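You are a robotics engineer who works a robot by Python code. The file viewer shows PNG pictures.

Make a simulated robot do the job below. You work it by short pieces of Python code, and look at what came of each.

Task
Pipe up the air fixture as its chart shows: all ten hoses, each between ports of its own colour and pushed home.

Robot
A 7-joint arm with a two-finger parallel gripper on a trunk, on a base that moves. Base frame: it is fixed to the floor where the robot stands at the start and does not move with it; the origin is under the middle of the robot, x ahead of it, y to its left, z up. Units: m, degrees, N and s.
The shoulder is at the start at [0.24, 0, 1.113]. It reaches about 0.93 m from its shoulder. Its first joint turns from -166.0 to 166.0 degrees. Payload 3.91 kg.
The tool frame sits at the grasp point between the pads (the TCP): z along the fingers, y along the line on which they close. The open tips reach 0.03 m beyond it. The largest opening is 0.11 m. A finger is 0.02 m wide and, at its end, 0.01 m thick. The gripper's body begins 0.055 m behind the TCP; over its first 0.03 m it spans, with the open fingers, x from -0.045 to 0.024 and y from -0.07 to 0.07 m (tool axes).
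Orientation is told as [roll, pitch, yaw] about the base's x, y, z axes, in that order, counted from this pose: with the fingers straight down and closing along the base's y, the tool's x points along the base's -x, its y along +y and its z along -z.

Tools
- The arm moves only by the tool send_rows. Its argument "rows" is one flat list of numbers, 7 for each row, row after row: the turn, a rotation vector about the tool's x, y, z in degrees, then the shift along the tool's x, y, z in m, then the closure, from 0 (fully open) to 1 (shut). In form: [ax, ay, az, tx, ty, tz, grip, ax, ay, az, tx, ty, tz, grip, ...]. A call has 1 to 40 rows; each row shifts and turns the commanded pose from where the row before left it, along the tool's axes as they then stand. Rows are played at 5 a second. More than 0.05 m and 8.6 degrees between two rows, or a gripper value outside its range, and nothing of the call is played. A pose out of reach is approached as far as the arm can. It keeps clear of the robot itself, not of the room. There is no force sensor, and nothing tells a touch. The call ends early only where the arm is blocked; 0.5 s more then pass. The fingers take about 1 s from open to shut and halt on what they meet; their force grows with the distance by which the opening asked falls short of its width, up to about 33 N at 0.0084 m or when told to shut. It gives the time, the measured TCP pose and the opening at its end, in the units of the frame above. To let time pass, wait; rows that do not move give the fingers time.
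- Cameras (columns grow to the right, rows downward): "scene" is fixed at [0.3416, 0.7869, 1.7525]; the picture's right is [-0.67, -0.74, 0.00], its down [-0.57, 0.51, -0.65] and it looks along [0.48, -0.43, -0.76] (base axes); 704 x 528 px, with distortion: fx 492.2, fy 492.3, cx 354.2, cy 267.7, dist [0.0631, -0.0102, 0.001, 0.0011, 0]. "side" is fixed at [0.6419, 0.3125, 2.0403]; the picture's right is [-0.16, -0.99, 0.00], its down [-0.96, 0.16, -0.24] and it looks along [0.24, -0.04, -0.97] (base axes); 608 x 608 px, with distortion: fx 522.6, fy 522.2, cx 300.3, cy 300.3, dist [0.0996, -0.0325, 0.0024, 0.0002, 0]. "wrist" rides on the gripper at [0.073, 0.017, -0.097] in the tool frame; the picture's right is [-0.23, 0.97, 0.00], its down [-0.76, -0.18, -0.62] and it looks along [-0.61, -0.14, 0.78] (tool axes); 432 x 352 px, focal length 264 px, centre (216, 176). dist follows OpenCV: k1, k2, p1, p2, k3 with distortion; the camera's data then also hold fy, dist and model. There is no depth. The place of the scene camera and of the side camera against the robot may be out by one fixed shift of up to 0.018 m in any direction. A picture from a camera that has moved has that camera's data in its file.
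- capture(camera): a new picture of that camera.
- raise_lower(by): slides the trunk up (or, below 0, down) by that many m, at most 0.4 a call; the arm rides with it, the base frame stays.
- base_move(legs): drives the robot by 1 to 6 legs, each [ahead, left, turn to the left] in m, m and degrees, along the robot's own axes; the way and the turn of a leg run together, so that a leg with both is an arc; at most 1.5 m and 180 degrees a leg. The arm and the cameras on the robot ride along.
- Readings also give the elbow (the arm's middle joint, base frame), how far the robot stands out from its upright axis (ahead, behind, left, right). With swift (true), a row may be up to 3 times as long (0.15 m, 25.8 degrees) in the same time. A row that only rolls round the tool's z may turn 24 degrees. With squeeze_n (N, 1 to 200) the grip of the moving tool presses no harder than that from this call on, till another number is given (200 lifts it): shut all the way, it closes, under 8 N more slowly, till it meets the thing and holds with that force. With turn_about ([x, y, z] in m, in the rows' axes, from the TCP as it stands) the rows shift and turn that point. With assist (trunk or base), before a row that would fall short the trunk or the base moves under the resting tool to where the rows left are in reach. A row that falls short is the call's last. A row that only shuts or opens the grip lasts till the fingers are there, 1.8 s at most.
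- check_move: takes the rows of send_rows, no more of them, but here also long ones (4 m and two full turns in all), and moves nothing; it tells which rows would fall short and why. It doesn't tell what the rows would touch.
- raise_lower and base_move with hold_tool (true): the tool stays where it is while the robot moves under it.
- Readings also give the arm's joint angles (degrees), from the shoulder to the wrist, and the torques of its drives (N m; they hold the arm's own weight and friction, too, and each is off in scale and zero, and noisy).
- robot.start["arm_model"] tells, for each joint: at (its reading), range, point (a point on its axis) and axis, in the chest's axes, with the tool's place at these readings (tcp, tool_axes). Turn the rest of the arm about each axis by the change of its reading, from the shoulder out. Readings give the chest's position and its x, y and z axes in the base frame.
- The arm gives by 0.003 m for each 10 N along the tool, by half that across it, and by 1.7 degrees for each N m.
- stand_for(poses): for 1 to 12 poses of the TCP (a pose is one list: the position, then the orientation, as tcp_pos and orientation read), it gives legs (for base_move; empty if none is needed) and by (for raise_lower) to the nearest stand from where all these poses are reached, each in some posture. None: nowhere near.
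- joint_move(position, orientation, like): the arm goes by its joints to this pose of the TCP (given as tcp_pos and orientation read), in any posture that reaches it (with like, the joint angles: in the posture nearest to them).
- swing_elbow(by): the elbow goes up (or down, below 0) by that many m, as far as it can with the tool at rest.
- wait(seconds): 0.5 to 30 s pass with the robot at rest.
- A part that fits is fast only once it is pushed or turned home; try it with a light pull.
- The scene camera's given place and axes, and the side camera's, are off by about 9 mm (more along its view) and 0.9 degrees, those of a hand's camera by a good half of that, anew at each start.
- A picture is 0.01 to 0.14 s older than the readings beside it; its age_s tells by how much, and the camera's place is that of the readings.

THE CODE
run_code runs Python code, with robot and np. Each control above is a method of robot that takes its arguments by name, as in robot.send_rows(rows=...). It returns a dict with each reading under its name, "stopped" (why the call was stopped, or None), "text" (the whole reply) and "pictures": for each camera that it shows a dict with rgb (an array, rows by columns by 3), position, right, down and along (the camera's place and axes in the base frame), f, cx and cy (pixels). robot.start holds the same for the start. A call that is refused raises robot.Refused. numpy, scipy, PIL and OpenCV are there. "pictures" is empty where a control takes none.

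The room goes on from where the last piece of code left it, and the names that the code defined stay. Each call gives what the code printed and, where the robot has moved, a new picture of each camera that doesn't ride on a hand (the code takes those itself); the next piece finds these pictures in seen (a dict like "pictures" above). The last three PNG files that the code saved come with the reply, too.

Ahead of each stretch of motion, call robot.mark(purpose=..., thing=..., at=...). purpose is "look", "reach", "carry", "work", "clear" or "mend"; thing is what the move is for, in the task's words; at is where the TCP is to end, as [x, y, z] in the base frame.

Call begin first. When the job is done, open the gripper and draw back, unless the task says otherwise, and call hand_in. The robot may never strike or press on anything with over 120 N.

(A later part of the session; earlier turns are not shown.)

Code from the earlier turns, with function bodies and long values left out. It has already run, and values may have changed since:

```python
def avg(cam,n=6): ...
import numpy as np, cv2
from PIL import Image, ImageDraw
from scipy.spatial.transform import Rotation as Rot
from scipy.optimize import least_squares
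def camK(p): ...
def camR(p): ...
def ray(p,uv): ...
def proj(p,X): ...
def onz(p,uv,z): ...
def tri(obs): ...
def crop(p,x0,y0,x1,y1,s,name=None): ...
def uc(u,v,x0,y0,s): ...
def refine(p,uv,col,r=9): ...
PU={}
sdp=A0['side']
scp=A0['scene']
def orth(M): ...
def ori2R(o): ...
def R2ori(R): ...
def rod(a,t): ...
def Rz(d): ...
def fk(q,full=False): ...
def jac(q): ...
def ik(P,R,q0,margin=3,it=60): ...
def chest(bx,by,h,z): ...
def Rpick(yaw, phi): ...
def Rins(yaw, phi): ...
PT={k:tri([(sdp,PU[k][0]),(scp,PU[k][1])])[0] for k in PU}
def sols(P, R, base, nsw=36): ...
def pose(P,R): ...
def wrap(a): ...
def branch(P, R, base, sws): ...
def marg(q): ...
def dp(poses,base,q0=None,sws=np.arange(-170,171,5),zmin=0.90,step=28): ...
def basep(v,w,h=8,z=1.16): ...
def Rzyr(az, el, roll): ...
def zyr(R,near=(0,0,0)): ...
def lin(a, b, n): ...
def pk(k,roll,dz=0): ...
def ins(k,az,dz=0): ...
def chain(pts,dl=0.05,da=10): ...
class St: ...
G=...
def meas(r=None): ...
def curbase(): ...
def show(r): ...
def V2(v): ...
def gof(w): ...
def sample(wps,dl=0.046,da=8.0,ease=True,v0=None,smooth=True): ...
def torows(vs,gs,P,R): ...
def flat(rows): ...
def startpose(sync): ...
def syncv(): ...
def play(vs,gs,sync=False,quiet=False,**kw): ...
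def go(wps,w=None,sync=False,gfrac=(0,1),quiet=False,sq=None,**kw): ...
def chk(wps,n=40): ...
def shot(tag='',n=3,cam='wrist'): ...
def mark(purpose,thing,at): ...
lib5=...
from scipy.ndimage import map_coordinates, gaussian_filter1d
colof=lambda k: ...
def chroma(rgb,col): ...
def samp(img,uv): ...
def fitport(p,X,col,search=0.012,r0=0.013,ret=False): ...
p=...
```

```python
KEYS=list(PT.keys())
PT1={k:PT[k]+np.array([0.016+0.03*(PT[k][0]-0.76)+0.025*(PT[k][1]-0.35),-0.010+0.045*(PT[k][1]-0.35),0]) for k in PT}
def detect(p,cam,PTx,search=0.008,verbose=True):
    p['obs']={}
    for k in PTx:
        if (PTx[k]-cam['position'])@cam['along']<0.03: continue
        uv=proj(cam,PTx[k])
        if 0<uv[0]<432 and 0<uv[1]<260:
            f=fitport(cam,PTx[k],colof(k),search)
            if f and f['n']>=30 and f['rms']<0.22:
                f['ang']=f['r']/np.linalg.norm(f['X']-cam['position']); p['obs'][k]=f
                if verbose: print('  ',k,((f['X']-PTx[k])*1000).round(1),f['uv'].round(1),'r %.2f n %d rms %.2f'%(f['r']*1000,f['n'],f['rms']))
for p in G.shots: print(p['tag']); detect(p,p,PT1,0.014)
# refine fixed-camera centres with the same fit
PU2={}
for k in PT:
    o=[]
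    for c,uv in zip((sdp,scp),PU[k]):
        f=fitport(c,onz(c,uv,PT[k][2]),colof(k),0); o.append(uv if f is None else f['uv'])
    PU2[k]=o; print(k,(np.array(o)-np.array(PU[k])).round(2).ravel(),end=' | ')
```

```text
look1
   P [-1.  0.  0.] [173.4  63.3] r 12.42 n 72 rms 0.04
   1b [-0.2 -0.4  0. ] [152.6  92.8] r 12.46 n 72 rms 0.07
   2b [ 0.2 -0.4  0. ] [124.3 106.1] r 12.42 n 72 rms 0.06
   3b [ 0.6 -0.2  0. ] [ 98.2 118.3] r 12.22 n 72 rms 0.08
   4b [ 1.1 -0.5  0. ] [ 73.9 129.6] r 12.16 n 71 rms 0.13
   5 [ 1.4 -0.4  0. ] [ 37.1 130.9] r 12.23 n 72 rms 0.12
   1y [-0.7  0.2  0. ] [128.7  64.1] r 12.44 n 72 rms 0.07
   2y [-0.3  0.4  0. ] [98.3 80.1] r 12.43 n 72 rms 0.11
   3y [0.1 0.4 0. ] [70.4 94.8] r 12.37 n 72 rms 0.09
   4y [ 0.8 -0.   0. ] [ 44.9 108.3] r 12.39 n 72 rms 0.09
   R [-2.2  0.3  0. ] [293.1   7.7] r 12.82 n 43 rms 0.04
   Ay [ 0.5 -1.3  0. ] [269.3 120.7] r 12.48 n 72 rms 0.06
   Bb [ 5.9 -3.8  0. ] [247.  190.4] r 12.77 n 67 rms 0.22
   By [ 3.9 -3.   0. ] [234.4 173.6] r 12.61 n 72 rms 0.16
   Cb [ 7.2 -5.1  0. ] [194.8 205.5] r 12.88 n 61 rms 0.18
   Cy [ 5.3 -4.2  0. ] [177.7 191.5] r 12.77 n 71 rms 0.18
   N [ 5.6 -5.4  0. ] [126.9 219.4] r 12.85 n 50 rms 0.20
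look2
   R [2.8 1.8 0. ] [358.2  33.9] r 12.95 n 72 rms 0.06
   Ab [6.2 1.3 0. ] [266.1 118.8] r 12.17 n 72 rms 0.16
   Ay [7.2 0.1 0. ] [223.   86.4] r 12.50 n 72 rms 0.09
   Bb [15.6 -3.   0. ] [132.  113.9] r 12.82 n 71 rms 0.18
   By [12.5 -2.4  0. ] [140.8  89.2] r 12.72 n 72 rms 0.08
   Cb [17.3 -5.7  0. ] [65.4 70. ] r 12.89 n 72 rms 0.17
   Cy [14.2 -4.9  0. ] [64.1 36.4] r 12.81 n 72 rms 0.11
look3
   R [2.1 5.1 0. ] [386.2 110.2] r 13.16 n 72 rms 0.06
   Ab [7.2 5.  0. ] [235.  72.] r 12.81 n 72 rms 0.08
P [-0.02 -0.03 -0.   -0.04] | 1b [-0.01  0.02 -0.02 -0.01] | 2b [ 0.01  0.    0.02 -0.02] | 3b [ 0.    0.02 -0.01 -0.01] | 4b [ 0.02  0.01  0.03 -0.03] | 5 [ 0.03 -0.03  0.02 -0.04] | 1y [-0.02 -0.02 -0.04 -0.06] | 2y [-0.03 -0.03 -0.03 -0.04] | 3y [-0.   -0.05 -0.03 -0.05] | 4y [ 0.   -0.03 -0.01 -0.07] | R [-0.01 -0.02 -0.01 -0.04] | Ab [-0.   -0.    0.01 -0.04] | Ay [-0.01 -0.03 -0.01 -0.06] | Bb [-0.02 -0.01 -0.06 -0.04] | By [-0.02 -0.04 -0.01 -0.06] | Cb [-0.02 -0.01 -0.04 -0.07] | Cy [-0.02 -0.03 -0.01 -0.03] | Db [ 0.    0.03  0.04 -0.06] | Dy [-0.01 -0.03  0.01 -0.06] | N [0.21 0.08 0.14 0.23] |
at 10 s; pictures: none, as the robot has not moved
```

```python
lib6 = r'''
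NOMP=np.array([0.073,0.017,-0.097])
NOMR=orth(np.array([[-0.2266,-0.7612,-0.6077],[0.9740,-0.177,-0.141],[0,-0.6239,0.7815]]))
def rv(a): return Rot.from_rotvec(a).as_matrix()
def mk(p,pos,Rc):
    q={k:v for k,v in p.items()}; q['position']=pos; q['right'],q['down'],q['along']=Rc[:,0],Rc[:,1],Rc[:,2]; return q
def toolpose(p):
    # mean of the two noisy readings (camera place and TCP)
    Rt=camR(p)@NOMR.T; Pt=p['position']-Rt@NOMP
    R=Rt@rv(0.5*Rot.from_matrix(Rt.T@p['R']).as_rotvec())
    return (Pt+p['tcp'])/2,R
def wcam(p,P=None,R=None,he=None):
    if P is None: P,R=p.get('pose') or toolpose(p)
    he=G.he if he is None else he
    return mk(p,P+R@(NOMP+he[:3]),R@rv(he[3:])@NOMR)
def tcam(p,he=None): return wcam(p,np.zeros(3),np.eye(3),he)
def fcam(p,c): return mk(p,p['position']+c[:3],rv(c[3:])@camR(p))
def fproj(c,X):
    Xc=(np.array(X).reshape(-1,3)-c['position'])@np.array([c['right'],c['down'],c['along']]).T
    return Xc[:,:2]/Xc[:,2:]*c['f']+[c['cx'],c['cy']]
def zgrp(k): return {'R':3,'N':2}.get(k,1 if k[0] in 'ABCD' else 0)
def bundle(shots,extra=None,sp=0.0006,sr=0.08):
    n=len(shots); TP=[toolpose(p) for p in shots]
    def un(x):
        X={k:np.r_[x[2*i:2*i+2],x[40+zgrp(k)]] for i,k in enumerate(KEYS)}
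        return X,x[44:50],x[50:56],x[56:62],x[62],x[63:].reshape(n,6)
    def res(x):
        X,he,c1,c2,rad,ps=un(x); r=[]; XA=np.array([X[k] for k in KEYS])
        for j,(c,cc) in enumerate(((sdp,c1),(scp,c2))):
            r.append(((proj(fcam(c,cc),XA)-np.array([PU2[k][j] for k in KEYS]))/0.10).ravel()); r.append(cc[:3]/0.015); r.append(cc[3:]/np.radians(0.8))
        r.append(he[:3]/0.004); r.append(he[3:]/np.radians(0.45)); r.append([(rad-0.0125)/0.001])
        for p,(P,R),d in zip(shots,TP,ps):
            c=wcam(p,P+d[:3],rv(d[3:])@R,he); ks=list(p['obs'])
            r.append(d[:3]/sp); r.append(d[3:]/np.radians(sr))
            if ks:
                Xs=np.array([X[k] for k in ks]); sg=np.array([0.15 if p['obs'][k]['n']>60 else 0.4 for k in ks])
                r.append(((fproj(c,Xs)-np.array([p['obs'][k]['uv'] for k in ks]))/sg[:,None]).ravel())
        if extra: r.append(extra(he))
        return np.concatenate(r)
    x0=np.r_[np.array([PT1[k][:2] for k in KEYS]).ravel(),0.842,0.834,0.835,0.853,np.zeros(18),0.0125,np.zeros(6*n)]
    f=least_squares(res,x0,x_scale=0.001,loss='soft_l1',f_scale=2)
    X,he,c1,c2,rad,ps=un(f.x); cov=np.linalg.inv(f.jac.T@f.jac); sd_=np.sqrt(np.diag(cov))
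    print('rms',np.sqrt(np.mean(f.fun**2)),'n',len(f.fun),'he mm',he[:3]*1000,'deg',np.degrees(he[3:]),'sd',sd_[44:47]*1000,np.degrees(sd_[47:50]))
    print('z',f.x[40:44],'sd',sd_[40:44]*1000,'xy sd',sd_[:2]*1000); print('side',c1[:3]*1000,np.degrees(c1[3:]),'scene',c2[:3]*1000,np.degrees(c2[3:]))
    G.he=he; G.c1=c1; G.c2=c2; G.X=X
    for p,(P,R),d in zip(shots,TP,ps): p['pose']=(P+d[:3],rv(d[3:])@R); p['d']=d
    return f
'''
open('lib6.py','w').write(lib6); exec(lib6)
print(np.mean([p['R'].T@camR(p) for p in G.shots],0))
f=bundle(G.shots)
for p in G.shots: print(p['d'][:3]*1000,np.degrees(p['d'][3:]),'vs cmd',(p['pose'][0]-p['v'][:3])*1000)
for k in KEYS: print(k,G.X[k],Rz(-8)@(G.X[k]-G.X['P'])*1000)
for p,obs in [(G.shots[0],np.array([(315,425),(353,492),(927,292),(927,393)])/3-0.5),(G.shots[2],np.array([(318,339),(354,407),(696,258),(697,335)])/2.5-0.5)]:
    g=p['gap']/2
    pts=np.array([[0.01,-g,0.03],[-0.01,-g,0.03],[0.01,g,0.03],[-0.01,g,0.03]])
    print(fproj(tcam(p),pts).ravel(),'\n',obs.ravel())
    for o,pt in zip(obs,pts):
        c=tcam(p); v=ray(c,o); print('   on pad plane',c['position']+v*(pt[1]-c['position'][1])/v[1])
```

```text
[[-0.227  -0.7613 -0.6073]
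 [ 0.9739 -0.1767 -0.1425]
 [ 0.0011 -0.6238  0.7816]]
rms 0.31180395391002114 n 169 he mm [-2.8658  4.6028  0.0213] deg [-0.256  -0.1741 -0.3349] sd [1.0043 0.9361 3.2581] [0.1027 0.1152 0.252 ]
z [0.8509 0.8466 0.8463 0.863 ] sd [3.5761 3.5716 3.6579 3.4562] xy sd [2.02  1.104]
side [11.3097  3.2975  7.8068] [-0.2362 -0.0319 -0.1102] scene [17.8409  7.1325  9.4502] [-0.0011 -0.2117 -0.6057]
[-0.0341  0.1914 -0.3098] [ 0.0243 -0.0016  0.0593] vs cmd [ 1.8573 -0.4869  2.1549]
[ 0.1856 -0.0876  0.4981] [-0.0082 -0.0442 -0.0432] vs cmd [1.7927 0.2629 2.8951]
[-0.1932 -0.1185 -0.1889] [-0.0026  0.0113 -0.0057] vs cmd [ 1.7698 -0.8807  1.7725]
P [0.7716 0.3888 0.8509] [0. 0. 0.]
1b [0.7932 0.3572 0.8509] [ 16.9709 -34.3005   0.    ]
2b [0.7978 0.3233 0.8509] [ 16.8314 -68.5436   0.    ]
3b [0.8025 0.2893 0.8509] [  16.7213 -102.8385    0.    ]
4b [0.8071 0.2554 0.8509] [  16.5528 -137.0809    0.    ]
5 [0.7948 0.2191 0.8509] [  -0.6352 -171.2962    0.    ]
1y [0.7593 0.3526 0.8509] [-17.208  -34.1523   0.    ]
2y [0.764  0.3187 0.8509] [-17.2855 -68.4063   0.    ]
3y [0.7686 0.2847 0.8509] [ -17.4532 -102.7077    0.    ]
4y [0.7733 0.2507 0.8509] [ -17.5763 -136.9843    0.    ]
R [0.7537 0.4899 0.863 ] [ -3.6616 102.635   12.088 ]
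Ab [0.8692 0.5157 0.8466] [114.2742 112.1013  -4.3247]
Ay [0.8769 0.4599 0.8466] [114.1518  55.7555  -4.3247]
Bb [1.0217 0.4043 0.8466] [249.7706 -19.4775  -4.3247]
By [0.9659 0.3967 0.8466] [193.4592 -19.1918  -4.3247]
Cb [1.0347 0.3086 0.8466] [ 249.36   -116.0577   -4.3247]
Cy [0.9789 0.301  0.8466] [ 193.0782 -115.8184   -4.3247]
Db [0.9178 0.1604 0.8466] [ 112.9356 -246.5131   -4.3247]
Dy [0.9102 0.2164 0.8466] [ 113.207  -189.9866   -4.3247]
N [1.0328 0.1761 0.8463] [ 229.0568 -246.981    -4.5696]
[103.8334 139.3636 119.856  167.5612 306.7766  96.4924 307.1731 131.2342] 
 [104.5    141.1667 117.1667 163.5    308.5     96.8333 308.5    130.5   ]
   on pad plane [ 0.009  -0.0549  0.0297]
   on pad plane [-0.0066 -0.0549  0.0296]
   on pad plane [0.0111 0.0549 0.0269]
   on pad plane [-0.008   0.0549  0.0274]
[128.8292 134.0833 143.1022 163.053  276.7321 102.8393 279.6451 136.5728] 
 [126.7 135.1 141.1 162.3 277.9 102.7 278.3 133.5]
   on pad plane [ 0.011  -0.0401  0.0272]
   on pad plane [-0.008  -0.0401  0.0281]
   on pad plane [0.0118 0.0401 0.0261]
   on pad plane [-0.0104  0.0401  0.0341]
at 10 s; pictures: none, as the robot has not moved
```

```python
SD=fcam(sdp,G.c1); SC=fcam(scp,G.c2)
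p=G.shots[2]; crop(p,155,155,235,235,12,'a.png')
crop(scp,205,370,250,415,20,'b.png'); crop(sdp,115,335,160,380,20,'c.png')
```

```text
at 10 s; pictures: a.png, b.png, c.png
```

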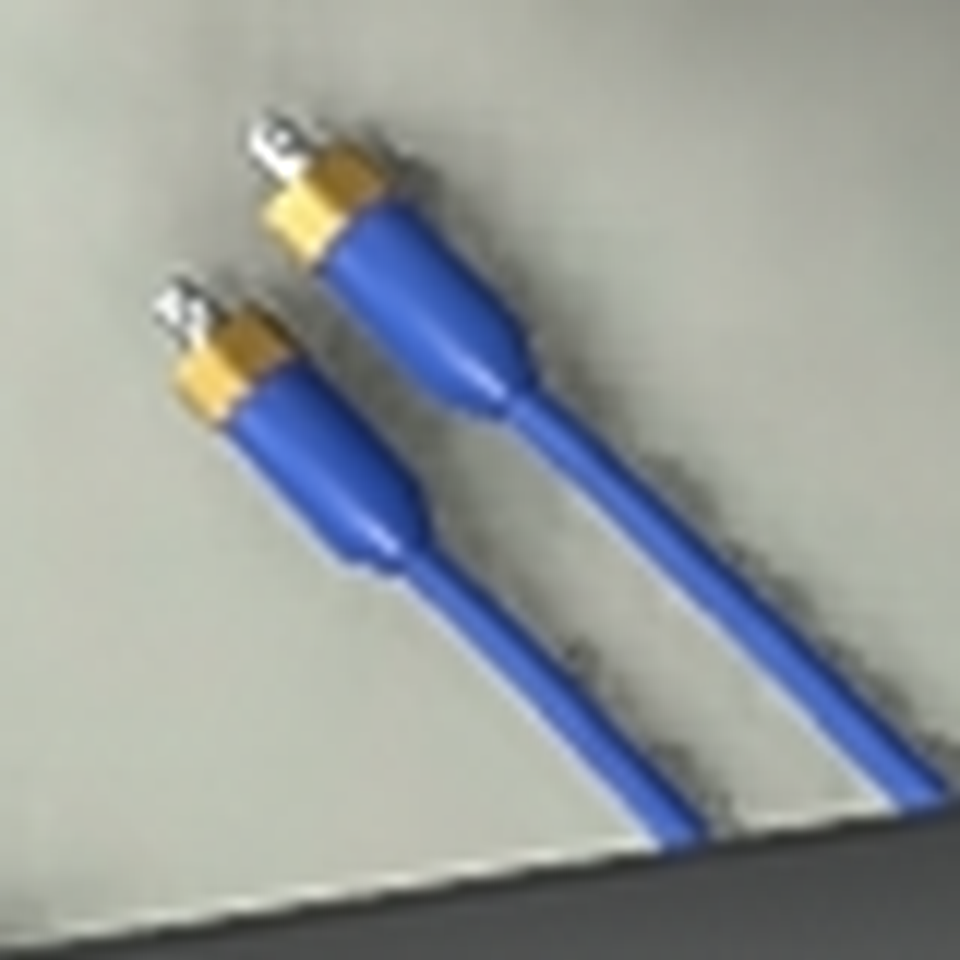

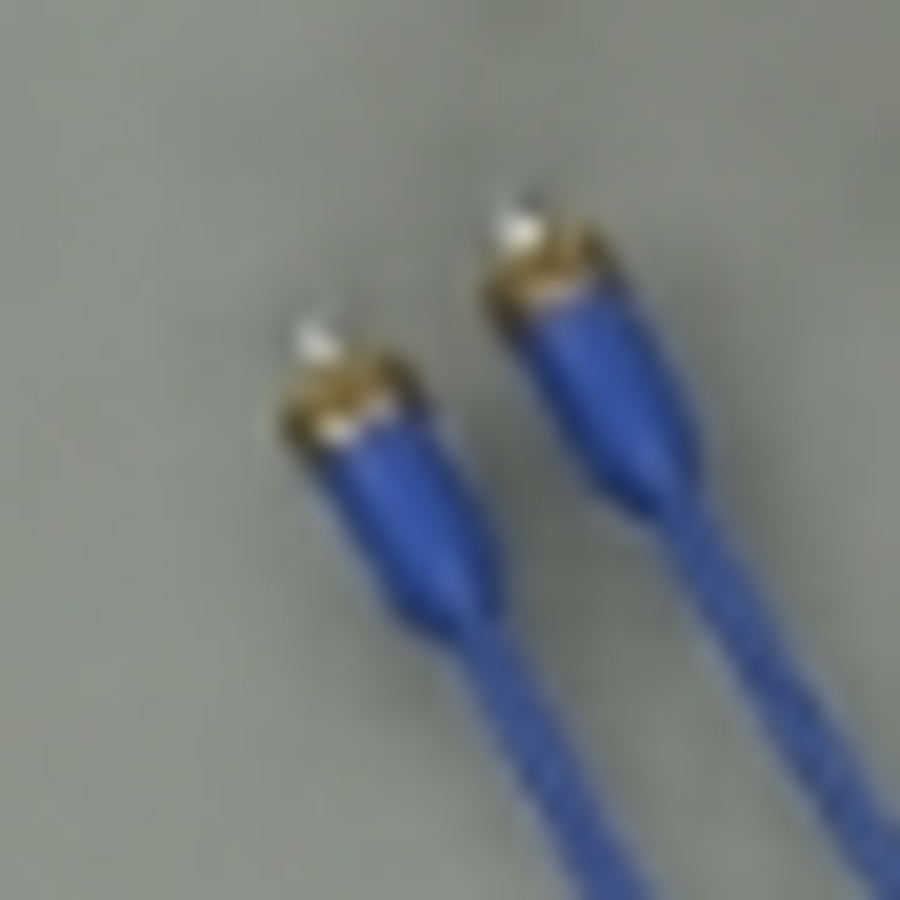

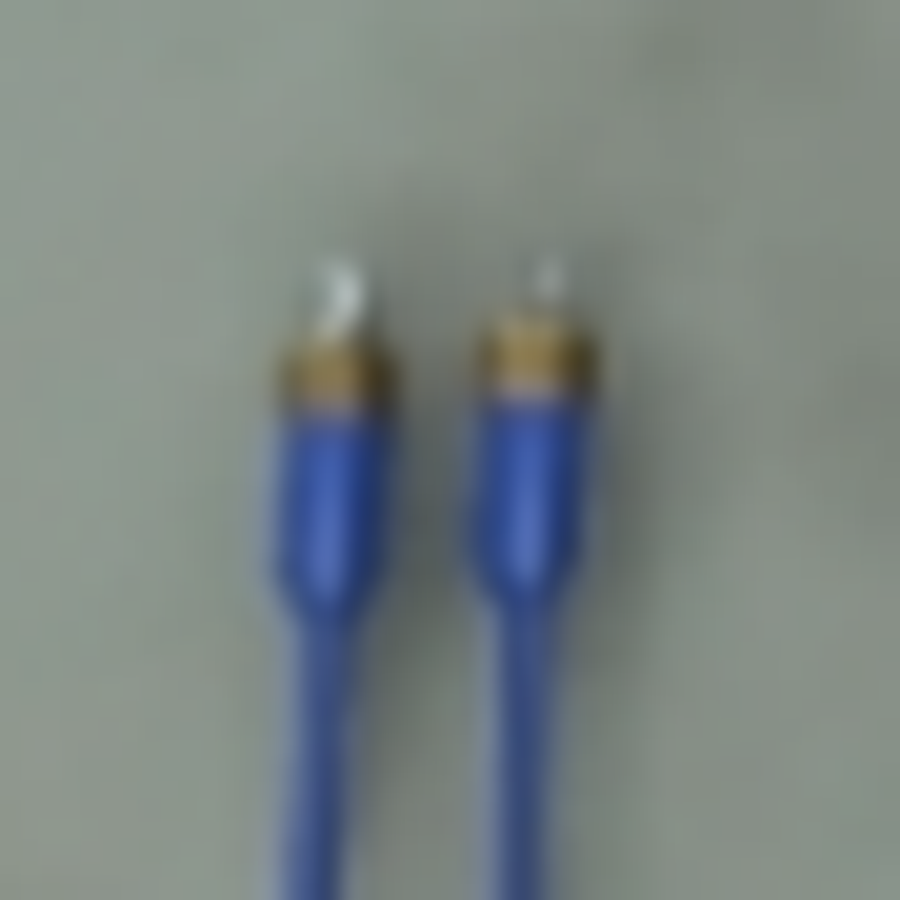

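```python
W3=wcam(G.shots[2])
for nm,a,b,c in [('Bl1 tip',(165,288),(305,315),(338,258)),('Bl1 col',(232,365),(355,405),(337,378)),('Bl1 back',(402,555),(465,622),(325,615)),('Bl2 tip',(258,122),(508,202),(545,250)),('Bl2 col',(330,205),(552,280),(538,355)),('Bl2 back',(515,402),(675,502),(525,600))]:
    X,e=tri([(W3,uc(*a,155,155,12)),(SC,uc(*b,205,370,20)),(SD,uc(*c,115,335,20))]); print(nm,X,np.round(e,2).tolist())
print(onz(W3,uc(222,428,155,155,12),0.80)-onz(W3,uc(305,362,155,155,12),0.80))
for uv in [(0,520),(300,423),(583,330),(472,86)]: print('side table',uv,onz(SD,uv,0.794))
print(tri([(SD,(583,330)),(SC,(555,193))]),tri([(SD,(472,86)),(SC,(367,109))]))
```

```text
Bl1 tip [0.9144 0.6724 0.8046] [[-0.31, -0.41], [-0.32, 0.05], [0.19, 0.36]]
Bl1 col [0.901  0.6736 0.806 ] [[0.21, 0.19], [0.01, -0.08], [-0.02, -0.09]]
Bl1 back [0.8734 0.6782 0.805 ] [[0.51, -0.08], [0.04, -0.25], [-0.31, -0.0]]
Bl2 tip [0.9118 0.6491 0.8037] [[0.21, -0.17], [-0.28, -0.18], [0.02, 0.22]]
Bl2 col [0.8994 0.6508 0.8051] [[-0.06, -0.25], [-0.03, 0.0], [-0.07, 0.12]]
Bl2 back [0.8706 0.6553 0.8042] [[0.31, -0.39], [-0.22, -0.23], [-0.17, 0.28]]
[0.0059 0.0136 0.    ]
side table (0, 520) [0.5919 0.977  0.794 ]
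side table (300, 423) [0.6752 0.3077 0.794 ]
side table (583, 330) [ 0.782  -0.3948  0.794 ]
side table (472, 86) [ 1.4778 -0.2986  0.794 ]
(array([ 0.7831, -0.4   ,  0.7847]), [array([-0.0397, -0.037 ]), array([0.0433, 0.0039])]) (array([ 1.4803, -0.2997,  0.7911]), [array([-0.174 , -0.1757]), array([0.1817, 0.0519])])
at 10 s; pictures: none, as the robot has not moved
```

```python
PHI=38; CORNER=np.array([-0.009,0,0.029]); ZT=0.798
def pickv(C,yaw,roll,zt=None,back=0,up=0,a=-0.013,phi=None,side=0):
    phi=phi or PHI; zt=ZT if zt is None else zt
    R=Rpick(yaw,phi); d=Rz(yaw)@np.array([1,0,0.]); l=Rz(yaw)@np.array([0,1,0.])
    c=np.r_[C[:2],zt+up]+d*(a-back)+l*side
    return np.r_[c-R@CORNER,yaw,phi,roll]
G.off=np.array([0.0018,-0.0004,0.0022])   # where the hand ends, less the command
def cmd(v): v=np.array(v,float); v[:3]-=G.off; return v
C=np.array([0.901,0.6736,0.805])
v=pickv(C,-8,-180,back=0.028,up=0.024)
mark('reach','blue hose',pickv(C,-8,-180))
go([cmd(v)+[-0.02,-0.015,0.035,0,0,5],cmd(v)],w=0.026)
p=shot('preBl1'); crop(p,100,20,332,240,4.5,'a.png')
print(toolpose(p)[0]-v[:3])
```

```text
t 11.9 tcp [0.8428, 0.6824, 0.8458] ori [-0.2, 52.1, 172.0] gap 0.0264 q [-81.8, 62.3, 72.1, 70.1, -84.6, -49.7, -145.3] stop None
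   rows 8 err mm [1.3 0.3 1.1] deg [ 0.11 -0.12  0.16]
[ 0.      0.0008 -0.0012]
at 12 s; pictures: scene, side, a.png
```

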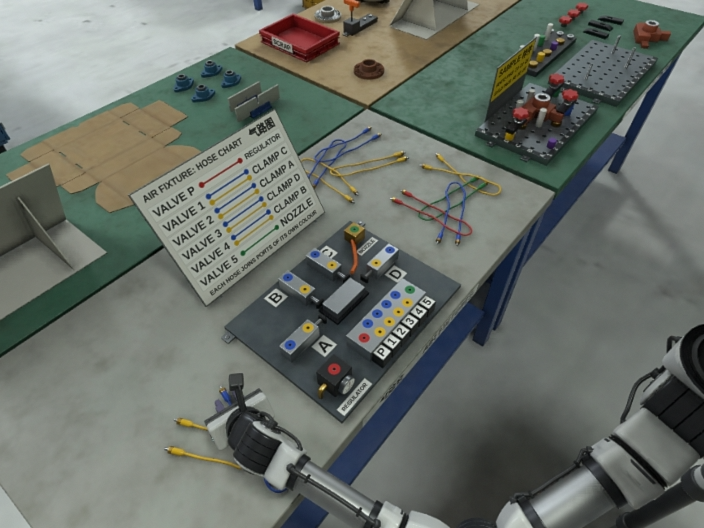

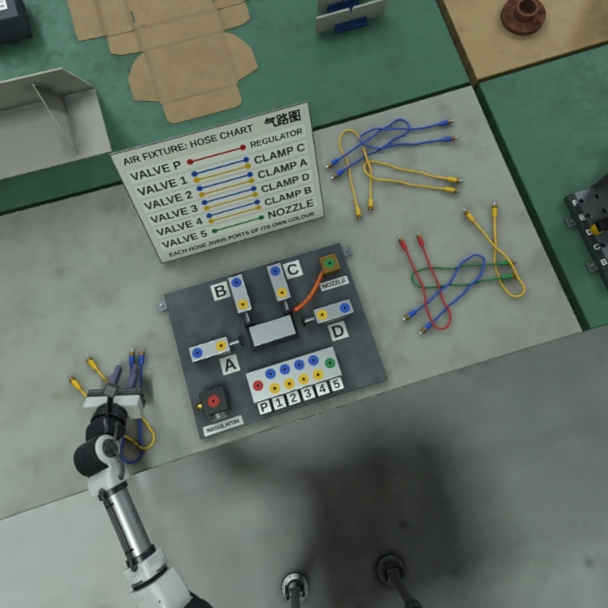

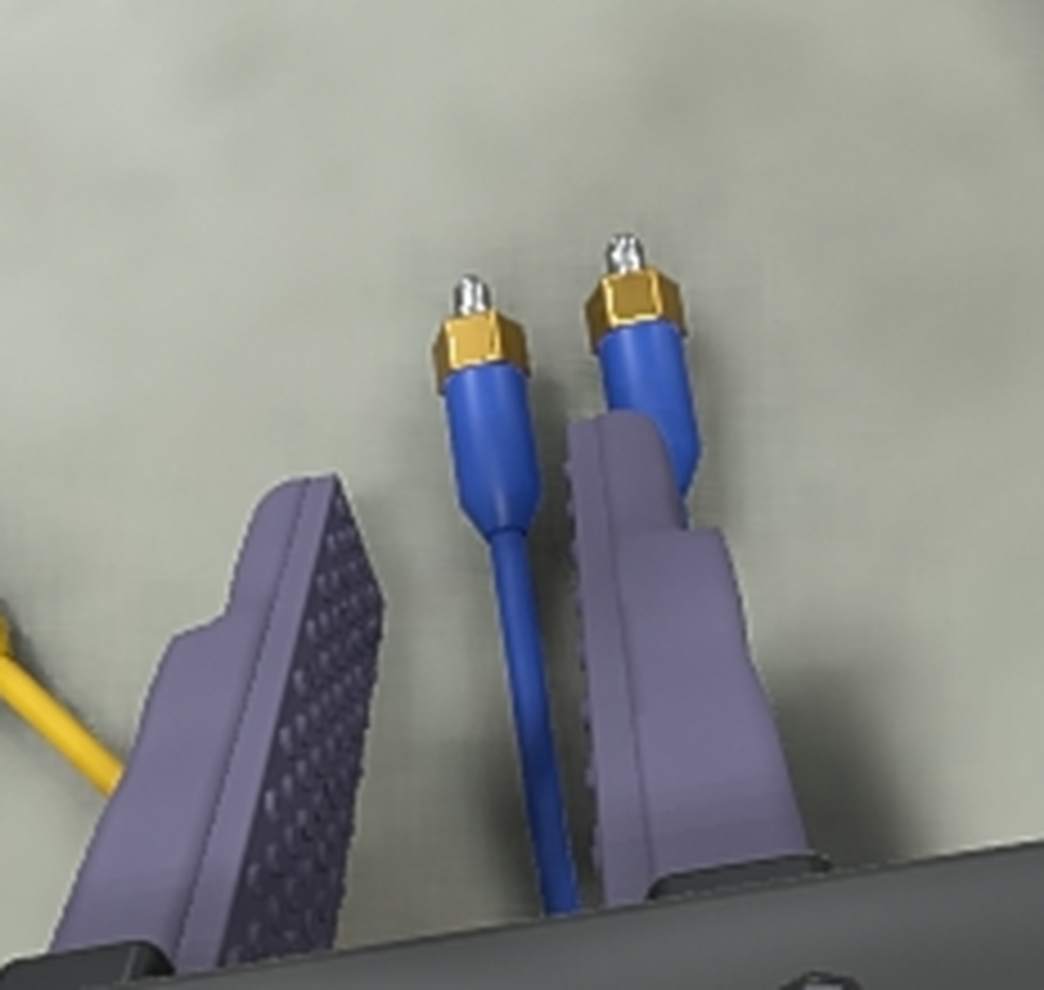

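```python
p=G.shots[-1]; W4=wcam(p); U=lambda u,v:uc(u,v,100,20,4.5)
for nm,a,b,c,d in [('Bl1 tip',(165,288),(305,315),(338,258),(469,273)),('Bl1 back',(402,555),(465,622),(325,615),(508,535)),('Bl2 tip',(258,122),(508,202),(545,250),(623,233))]:
    X,e=tri([(W3,uc(*a,155,155,12)),(SC,uc(*b,205,370,20)),(SD,uc(*c,115,335,20)),(W4,U(*d))]); print(nm,X,np.round(e,2).tolist())
    X,e=tri([(W3,uc(*a,155,155,12)),(W4,U(*d))]); print('   wrist only',X,np.round(e,2).tolist(),onz(W4,U(*d),0.805))
c=tcam(p); g=p['gap']/2
def onplane(c,uv,n,d):
    v=ray(c,uv); return c['position']+v*(d-c['position']@n)/(v@n)
for uv in [(335,474),(384,600)]: print('left pad',onplane(c,U(*uv),np.array([0,1.,0]),-g))
for uv in [(568,423)]: print('right pad at x=.009',onplane(c,U(*uv),np.array([1.,0,0]),0.009))
for uv in [(335,474),(255,490),(225,615),(172,637)]: print('left at x=.009',onplane(c,U(*uv),np.array([1.,0,0]),0.009))
for uv in [(660,425),(672,527),(722,532)]: print('right at x=.009',onplane(c,U(*uv),np.array([1.,0,0]),0.009))
crop(p,180,65,260,150,13,'a.png')
```

```text
Bl1 tip [0.9143 0.6721 0.8051] [[-0.47, -0.46], [-0.22, -0.14], [0.24, 0.35], [-0.46, 0.84]]
   wrist only [0.9132 0.6715 0.8065] [[-0.42, -0.12], [0.35, 0.8]] [0.9149 0.6716 0.805 ]
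Bl1 back [0.8732 0.678  0.8053] [[0.6, -0.11], [0.19, -0.32], [-0.21, 0.05], [-1.03, -0.21]]
   wrist only [0.8725 0.6772 0.8072] [[0.3, 0.18], [-0.18, -0.68]] [0.873  0.6774 0.805 ]
Bl2 tip [0.9116 0.6487 0.8047] [[-0.11, -0.21], [-0.18, -0.46], [0.06, 0.21], [-0.33, 1.42]]
   wrist only [0.9111 0.6484 0.806 ] [[-0.36, -0.12], [0.26, 0.7]] [0.9123 0.6483 0.805 ]
left pad [ 0.0118 -0.0132  0.0259]
left pad [-0.007  -0.0132  0.0274]
right pad at x=.009 [0.009  0.0137 0.0322]
left at x=.009 [ 0.009  -0.0149  0.0318]
left at x=.009 [ 0.009  -0.0251  0.032 ]
left at x=.009 [ 0.009  -0.0234  0.0047]
left at x=.009 [ 0.009  -0.0287  0.0025]
right at x=.009 [0.009  0.0241 0.0269]
right at x=.009 [0.009  0.0231 0.0047]
right at x=.009 [0.009  0.0277 0.002 ]
at 12 s; pictures: a.png
```

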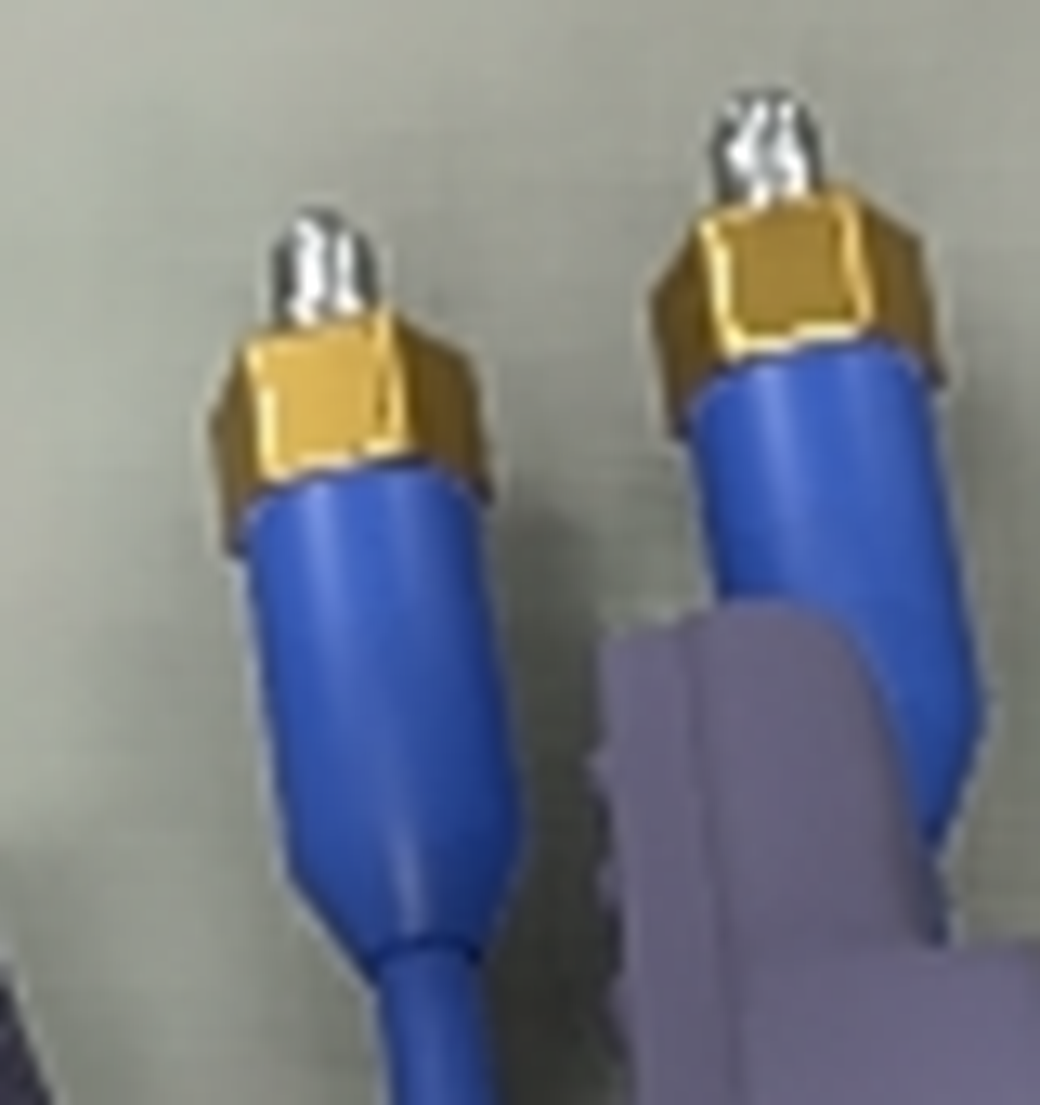

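```python
lib7 = r'''
# plug frame: origin at the stem's tip, a<0 behind it
if 'DIM' not in globals(): DIM=dict(rs=0.0027,rb=0.0061,a1=-0.0095,a2=-0.0175,a3=-0.0365,a4=-0.0425,rc=0.003,rh=0.0071)
def dvec(yaw,pit): return np.array([np.cos(yaw)*np.cos(pit),np.sin(yaw)*np.cos(pit),np.sin(pit)])
def outline(cpos,T,d,D=None):
    D=D or DIM; w=T-0.02*d-cpos; w/=np.linalg.norm(w); n=np.cross(d,w); n/=np.linalg.norm(n); m=np.cross(w,n); up=np.cross(d,n); up*=-np.sign(up@w)
    P=[];N=[];K=[]
    for s in (-1,1):
        for a in np.linspace(D['a1']+0.003,-D['rs'],5): P.append(T+a*d+s*n*D['rs']);N.append(s*n);K.append('s')
        for a in np.linspace(D['a3']+0.001,D['a2']-0.002,12): P.append(T+a*d+s*n*D['rb']);N.append(s*n);K.append('b')
        for t in np.linspace(0.2,0.8,4):
            P.append(T+(D['a3']+t*(D['a4']-D['a3']))*d+s*n*(D['rb']+t*(D['rc']-D['rb'])));N.append(s*n*0.89-0.45*d);K.append('c')
    m*=np.sign(m@d)
    for t in np.radians(np.linspace(-65,65,9)):
        e=np.cos(t)*m+np.sin(t)*n; P.append(T-D['rs']*d+D['rs']*e);N.append(e);K.append('t')
    for t in np.radians(np.linspace(-25,25,7)):
        P.append(T+D['a2']*d+D['rb']*(np.cos(t)*up+np.sin(t)*n));N.append(d);K.append('k')
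    return np.array(P),np.array(N),np.array(K)
def fingermask(p,gap=None):
    c=tcam(p); g=(p['gap'] if gap is None else gap)/2; M=np.zeros((352*4,432*4),np.uint8)
    for s in (-1,1):
        for z0,z1,t,x in ((0.0315,0.0,0.0115,0.0102),(0.005,-0.05,0.017,0.0115)):
            pts=np.array([[a*x,s*(g+b),z] for a in (-1,1) for b in (-0.0005,t) for z in (z0,z1)])
            cv2.fillConvexPoly(M,cv2.convexHull(((fproj(c,pts)+0.5)*4).astype(np.int32)),1)
    cv2.fillConvexPoly(M,(np.array([[0,256],[432,190],[432,352],[0,352]])*4).astype(np.int32),1)
    return cv2.dilate(M,np.ones((5,5),np.uint8))[2::4,2::4].astype(float)
def edges(p,c,T,d,col,rng,D=None,mask=None):
    P,N,K=outline(c['position'],T,d,D); uv=fproj(c,P); nn=fproj(c,P+N*0.001)-uv; nn/=np.linalg.norm(nn,axis=1)[:,None]
    s=np.arange(-rng-1,rng+1.01,0.1); pts=uv[:,None]+nn[:,None]*s[None,:,None]
    rgb=p['rgb'].astype(float); tot=rgb.sum(-1)+30
    ch=samp(chroma(rgb,col),pts); lum=samp(rgb.mean(-1),pts); cb=samp(chroma(rgb,col)/tot*400,pts)
    if col=='y': kb=samp((rgb[...,1]-0.8*rgb[...,0])/tot*1500,pts)
    else: kb=cb
    E=[];W=[]
    for i,k in enumerate(K):
        sig={'b':-(ch[i]+cb[i])/2,'c':-(ch[i]+cb[i])/2,'s':lum[i],'t':lum[i],'k':-kb[i]}[k]
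        g=gaussian_filter1d(np.nan_to_num(sig),4,order=1,mode='nearest')*10; g[:10]=0; g[-10:]=0
        j=int(g.argmax()); w=float(g[j]>8 and 10<j<len(s)-11)
        lo,hi=max(j-10,0),j+11; gg=np.clip(g[lo:hi]-0.4*g[j],0,None); sj=(gg*s[lo:hi]).sum()/max(gg.sum(),1e-9)
        e=uv[i]+nn[i]*sj
        if mask is not None and samp(mask,np.array([e,uv[i]+nn[i]*1.0])).max()>0.2: w=0
        E.append(e);W.append(w)
    return np.array(E),nn,np.array(W),K
def fitplug(p,c,T,d,col,prior,rngs=(4,2.5,1.5,1.5),free=(),wt={'b':1,'c':1,'s':0.8,'t':0.8,'k':0.6}):
    # prior(T,d) -> residuals
    T=np.array(T,float); d=np.array(d,float)/np.linalg.norm(d); D=dict(DIM); mask=fingermask(p)
    for rng in rngs:
        E,nn,W,K=edges(p,c,T,d,col,rng,D,mask); W=W*np.array([wt[k] for k in K])
        e1=np.cross(d,T-c['position']); e1/=np.linalg.norm(e1); e2=np.cross(d,e1)
        def un(x):
            dd=d+x[3]*e1*20+x[4]*e2*20; DD=dict(D)
            for i,k in enumerate(free): DD[k]=D[k]+x[5+i]
            return T+x[:3],dd/np.linalg.norm(dd),DD
        def res(x):
            t,dd,DD=un(x); P=outline(c['position'],t,dd,DD)[0]; r=((fproj(c,P)-E)*nn).sum(1)*W/0.25
            r=np.sign(r)*np.sqrt(np.log1p(r**2/2)*2)
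            return np.r_[r,prior(t,dd)]
        f=least_squares(res,np.zeros(5+len(free)),x_scale=0.001,diff_step=None); T,d,D=un(f.x)
    r=((fproj(c,outline(c['position'],T,d,D)[0])-E)*nn).sum(1)
    info={k:(int(((W>0)&(K==k)&(np.abs(r)<0.6)).sum()),round(float(np.median(r[(W>0)&(K==k)])),2) if ((W>0)&(K==k)).any() else None) for k in 'bcstk'}
    return T,d,D,info
def overlay(p,c,T,d,name=None,s=6,half=(45,55),extra=(),ctr=None):
    m=fproj(c,T-0.018*d)[0] if ctr is None else ctr; x0,y0=int(m[0]-half[0]),int(m[1]-half[1])
    im=crop(p,x0,y0,x0+2*half[0],y0+2*half[1],s); dr=ImageDraw.Draw(im)
    for pts,cl in [(outline(c['position'],T,d)[0],(255,0,255))]+list(extra):
        for u,v in (fproj(c,pts)+0.5-[x0,y0])*s: dr.ellipse([u-1,v-1,u+1,v+1],fill=cl)
    if name: im.save(name)
    return im
def flatprior(z,sz=0.0002,sp=0.5): return lambda t,d: np.array([(t[2]-0.02*d[2]-z)/sz,d[2]/np.radians(sp)])
'''
open('lib7.py','w').write(lib7); exec(lib7)
T,d,D,info=fitplug(p,W4,[0.9149,0.6716,0.8055],dvec(np.radians(-8),0),'b',flatprior(0.8055),free=('rs','rb','a2','a3','a4'))
print(T,d,np.degrees(np.arctan2(d[1],d[0])),{k:round(v*1000,2) for k,v in D.items()},info)
DIM=D
overlay(p,W4,T,d,'a.png',s=9)
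for z in [0.8055]:
    for uv in [(212,430),(470,362),(228,550),(495,497)]: print((onz(W4,uc(*uv,180,65,13),z)-T)@Rz(-8)*1000)
T3,d3,_,info=fitplug(G.shots[2],W3,T,d,'b',flatprior(0.8055)); print(T3,d3,info)
```

```text
[0.9138 0.6718 0.8055] [ 0.9906 -0.1368 -0.0001] -7.860339270378235 {'rs': np.float64(2.73), 'rb': np.float64(5.8), 'a1': -9.5, 'a2': np.float64(-17.68), 'a3': np.float64(-35.8), 'a4': np.float64(-41.46), 'rc': 3.0, 'rh': 7.1} {'b': (24, 0.01), 'c': (8, 0.02), 's': (9, -0.04), 't': (7, -0.03), 'k': (7, 0.01)}
[-10.6707   6.7897   0.0014]
[-10.0859  -6.8133   0.0014]
[-17.4976   6.7996   0.0014]
[-17.7717  -7.0082   0.0014]
[0.9136 0.6715 0.8055] [ 0.9883 -0.1527  0.0025] {'b': (24, 0.11), 'c': (8, 0.03), 's': (6, -0.37), 't': (4, -0.04), 'k': (7, 0.16)}
at 12 s; pictures: a.png
```

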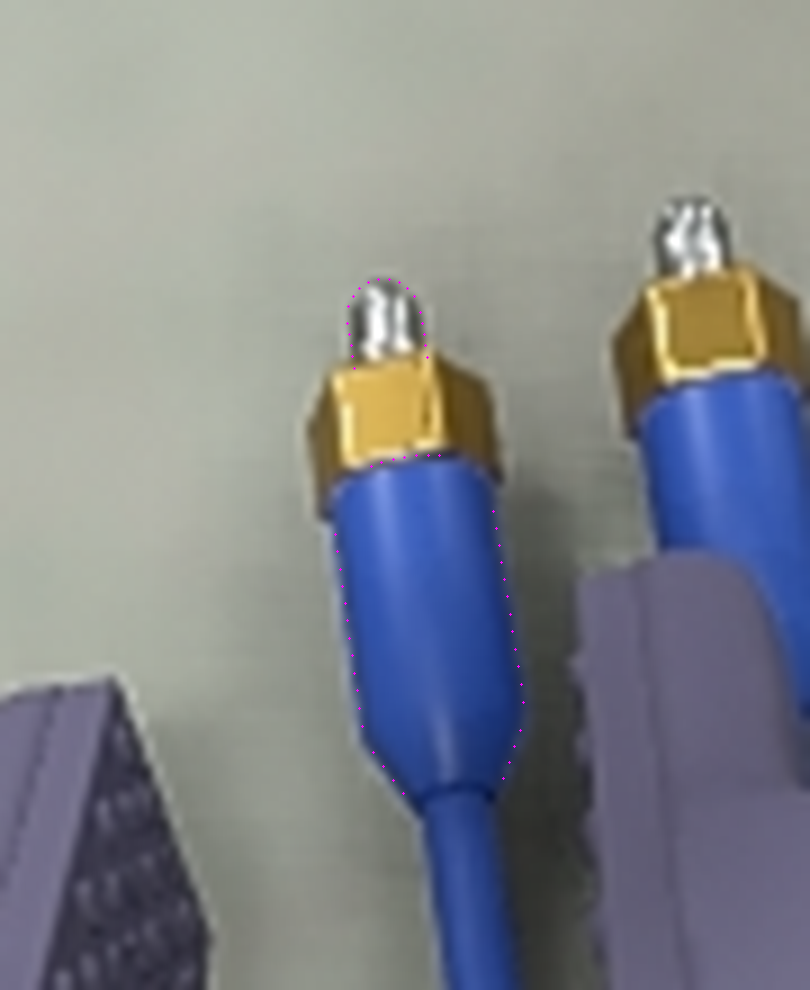

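```python
DIM['a1']=-0.010
ZT=0.7995
def pickv(T,yaw,roll,zt=None,back=0,up=0,a=-0.0275,phi=None,side=0):
    phi=phi or PHI; zt=ZT if zt is None else zt
    R=Rpick(yaw,phi); d=Rz(yaw)@np.array([1,0,0.]); l=Rz(yaw)@np.array([0,1,0.])
    c=np.r_[T[:2],zt+up]+d*(a-back)+l*side
    return np.r_[c-R@CORNER,yaw,phi,roll]
G.off=np.array([0.0018,0.0004,0.0013])
yaw=-8.0
go([cmd(pickv(T,yaw,-180,back=0.008,up=0.007,side=0.001)),cmd(pickv(T,yaw,-180,up=-0.0005,side=0.001))],w=0.0185,gfrac=(0,0.4),dl=0.012)
print(G.r['joint torques'])
p=shot('atBl1'); c=wcam(p)
T2,d2,_,info=fitplug(p,c,T,d,'b',lambda t,dd:np.array([(t[2]-0.8055)/0.003,dd[2]/0.01])); print(T2,d2,info,'pose-cmd',(toolpose(p)[0]-G.v[:3])*1000)
overlay(p,c,T2,d2,'a.png',s=6,half=(70,65))
```

```text
t 13.1 tcp [0.8676, 0.6798, 0.8267] ori [-0.2, 52.1, 172.0] gap 0.0185 q [-76.8, 62.5, 72.0, 63.4, -86.4, -47.0, -142.3] stop None
   rows 4 err mm [-0.1  1.1  4.1] deg [ 0.11 -0.12  0.16]
[1.05, 21.6, -5.93, 4.24, -0.04, 0.81, 0.12]
[0.9143 0.6721 0.8049] [ 0.9897 -0.1429  0.0055] {'b': (12, -0.02), 'c': (4, 0.06), 's': (9, -0.03), 't': (9, -0.04), 'k': (7, 0.07)} pose-cmd [0.9576 0.4189 4.453 ]
at 13 s; pictures: scene, side, a.png
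```

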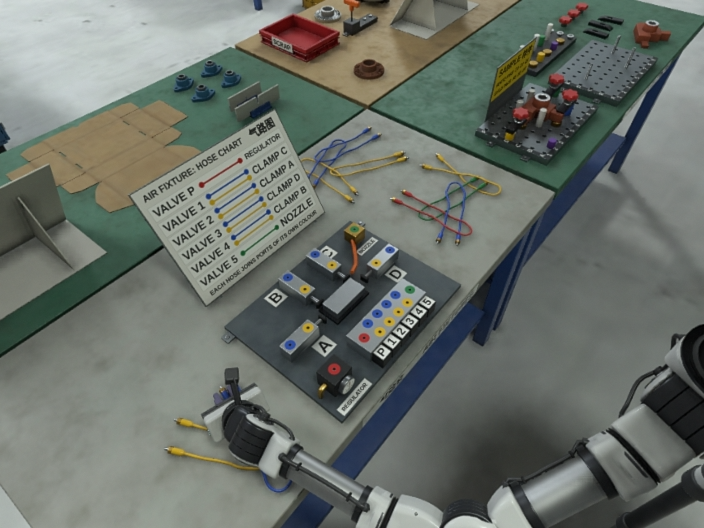

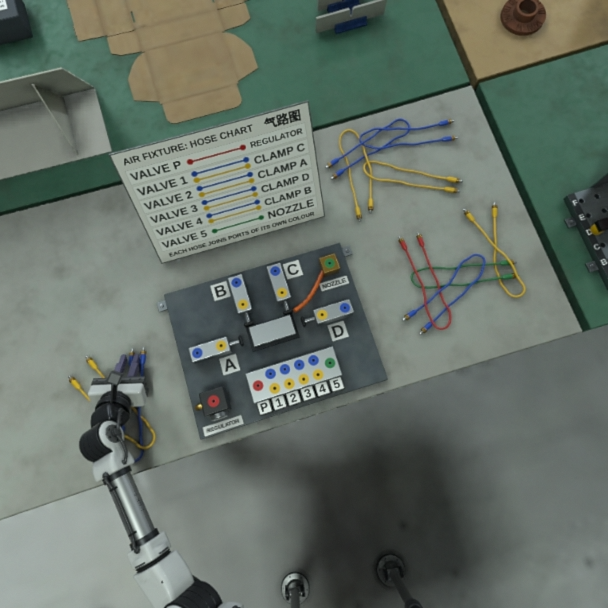

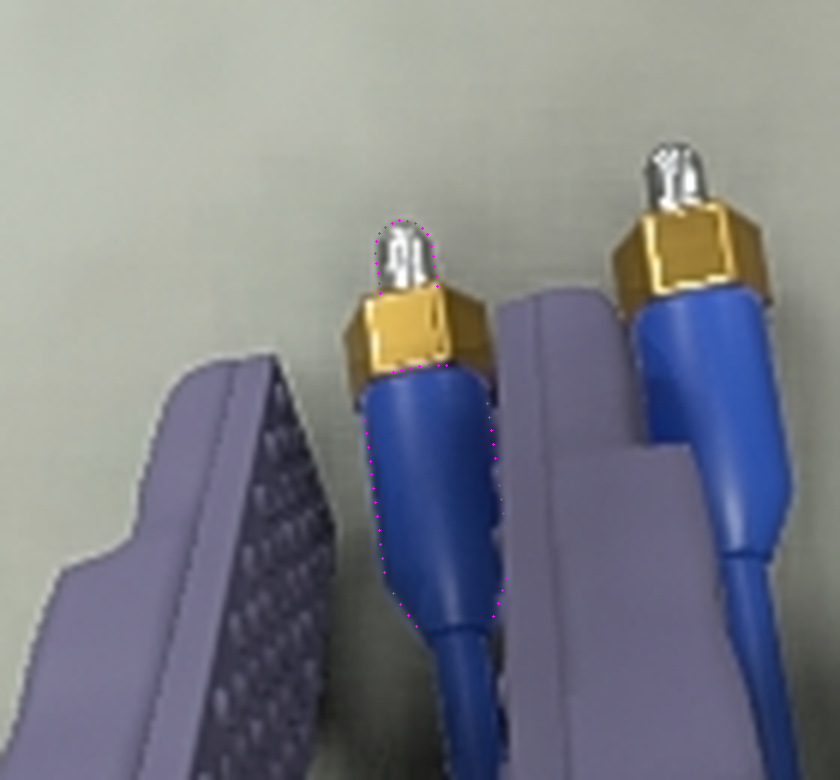

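```python
for q in G.shots[-2:]:
    cc=wcam(q)
    for t0 in ([0.9138,0.6718,0.8055],[0.9112,0.6486,0.8055]):
        t,dd,_,info=fitplug(q,cc,t0,d,'b',flatprior(0.8055)); print(q['tag'],t,np.degrees(np.arctan2(dd[1],dd[0])),info)
for t in G.log: print([l for l in t.split('\n') if 'joint a' in l[:7] or 'torq' in l][:3:1][:2])
P,R=toolpose(p); print('plug in tool',R.T@(T2-P),R.T@d2)
c=tcam(p); U=lambda u,v: uc(u,v,int(fproj(wcam(p),T2-0.018*d2)[0][0]-70),int(fproj(wcam(p),T2-0.018*d2)[0][1]-65),6)
for uv in [(275,355),(335,535)]: print('left pad',onplane(c,U(*uv),np.array([0,1.,0]),-p['gap']/2))
# triangulate the finger's corners from the three openings
for nm,obs in [('upper L',[(0,np.array((315,425))/3-.5),(2,np.array((318,339))/2.5-.5),(3,uc(335,474,100,20,4.5)),(4,U(275,355))]),('lower L',[(0,np.array((353,492))/3-.5),(2,np.array((354,407))/2.5-.5),(3,uc(384,600,100,20,4.5)),(4,U(335,535))])]:
    o=[]
    for i,uv in obs:
        q=G.shots[i]; cc=tcam(q); cc['position']=cc['position']+[0,q['gap']/2,0]; o.append((cc,uv))
    print(nm,tri(o))
o=[]
for i,uv in [(0,np.array((927,292))/3-.5),(2,np.array((696,258))/2.5-.5),(3,uc(568,423,100,20,4.5)),(4,U(497,303))]:
    q=G.shots[i]; cc=tcam(q); cc['position']=cc['position']-[0,q['gap']/2,0]; o.append((cc,uv))
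print('upper R',tri(o))
```

```text
preBl1 [0.9138 0.6718 0.8055] -7.8915378197223705 {'b': (24, 0.0), 'c': (8, 0.02), 's': (8, 0.05), 't': (7, -0.01), 'k': (7, 0.01)}
preBl1 [0.9116 0.6486 0.8055] -8.81929407185103 {'b': (17, -0.01), 'c': (4, -0.02), 's': (9, -0.15), 't': (7, 0.06), 'k': (6, -0.02)}
atBl1 [0.9139 0.672  0.8055] -8.083482020547606 {'b': (12, -0.06), 'c': (4, 0.1), 's': (9, 0.02), 't': (9, 0.0), 'k': (7, 0.07)}
atBl1 [0.9127 0.6497 0.8054] -2.0056854240768116 {'b': (2, -0.64), 'c': (3, 0.24), 's': (3, 0.09), 't': (1, 0.05), 'k': (7, 0.14)}
['joint angles: [-80.5, 95.4, 81.9, 114.0, -89.4, -79.6, -29.5]', 'joint torques: [-0.72, 17.17, -9.54, -1.97, 0.33, 0.4, 0.04]']
['joint angles: [-80.2, 88.9, 80.4, 107.2, -84.4, -72.5, -80.3]', 'joint torques: [-0.4, 18.1, -9.99, -0.37, 0.12, 0.45, 0.04]']
['joint angles: [-87.1, 76.8, 77.3, 98.4, -83.2, -64.3, -132.7]', 'joint torques: [-0.53, 19.11, -9.52, 2.0, 0.11, 0.78, 0.14]']
['joint angles: [-81.8, 62.3, 72.1, 70.1, -84.6, -49.7, -145.3]', 'joint torques: [-0.56, 22.42, -7.99, 6.77, -0.16, 0.94, 0.01]']
['joint angles: [-76.8, 62.5, 72.0, 63.4, -86.4, -47.0, -142.3]', 'joint torques: [1.05, 21.6, -5.93, 4.24, -0.04, 0.81, 0.12]']
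plug in tool [0.0108 0.0007 0.05  ] [0.6179 0.0046 0.7862]
left pad [ 0.0116 -0.0092  0.0258]
left pad [-0.007  -0.0092  0.0253]
upper L (array([ 0.0086, -0.0017,  0.0319]), [array([-1.1469, -0.8459]), array([1.1965, 0.0476]), array([0.151 , 0.5768]), array([-0.2571,  0.2721])])
lower L (array([-0.0088, -0.0009,  0.0302]), [array([0.4581, 2.5468]), array([-0.1811, -0.7955]), array([-0.1658,  0.1401]), array([-0.0664, -1.9802])])
upper R (array([0.0101, 0.0007, 0.0297]), [array([-0.2284, -0.5291]), array([ 0.2304, -0.0304]), array([0.0473, 0.2273]), array([-0.0205,  0.302 ])])
at 13 s; pictures: none, as the robot has not moved
```

```python
CORNER=np.array([-0.01,0,0.0305]); ZT=0.8003
v=G.v+[0,-0.0005,0.0022,0,0,0]
play([v,v,v],[G.g,1.0,1.0])
print(G.r['joint torques'])
p=shot('gripBl1'); c=wcam(p)
T3,d3,_,info=fitplug(p,c,T2,d2,'b',flatprior(0.8055)); print(T3,d3,info,'pose-cmd',(toolpose(p)[0]-G.v[:3])*1000)
P,R=toolpose(p); print('plug in tool',R.T@(T3-P),R.T@d3)
overlay(p,c,T3,d3,'a.png',s=6,half=(70,65))
G.grip=p
```

```text
t 14.3 tcp [0.868, 0.6778, 0.8256] ori [-0.1, 52.1, 172.0] gap 0.0125 q [-76.7, 62.5, 71.9, 63.5, -86.3, -47.0, -142.4] stop None
   rows 3 err mm [ 0.3 -0.4  0.8] deg [ 0.05 -0.11  0.08]
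[-0.25, 22.73, -7.48, 5.92, -0.26, 0.7, 0.13]
[0.9125 0.6715 0.8055] [ 0.9912 -0.1326  0.0017] {'b': (0, None), 'c': (4, -0.02), 's': (9, 0.06), 't': (8, 0.02), 'k': (7, 0.04)} pose-cmd [ 0.7131 -0.7211  1.6295]
plug in tool [ 0.0107 -0.0002  0.048 ] [ 0.6142 -0.0066  0.7891]
at 14 s; pictures: scene, side, a.png
```

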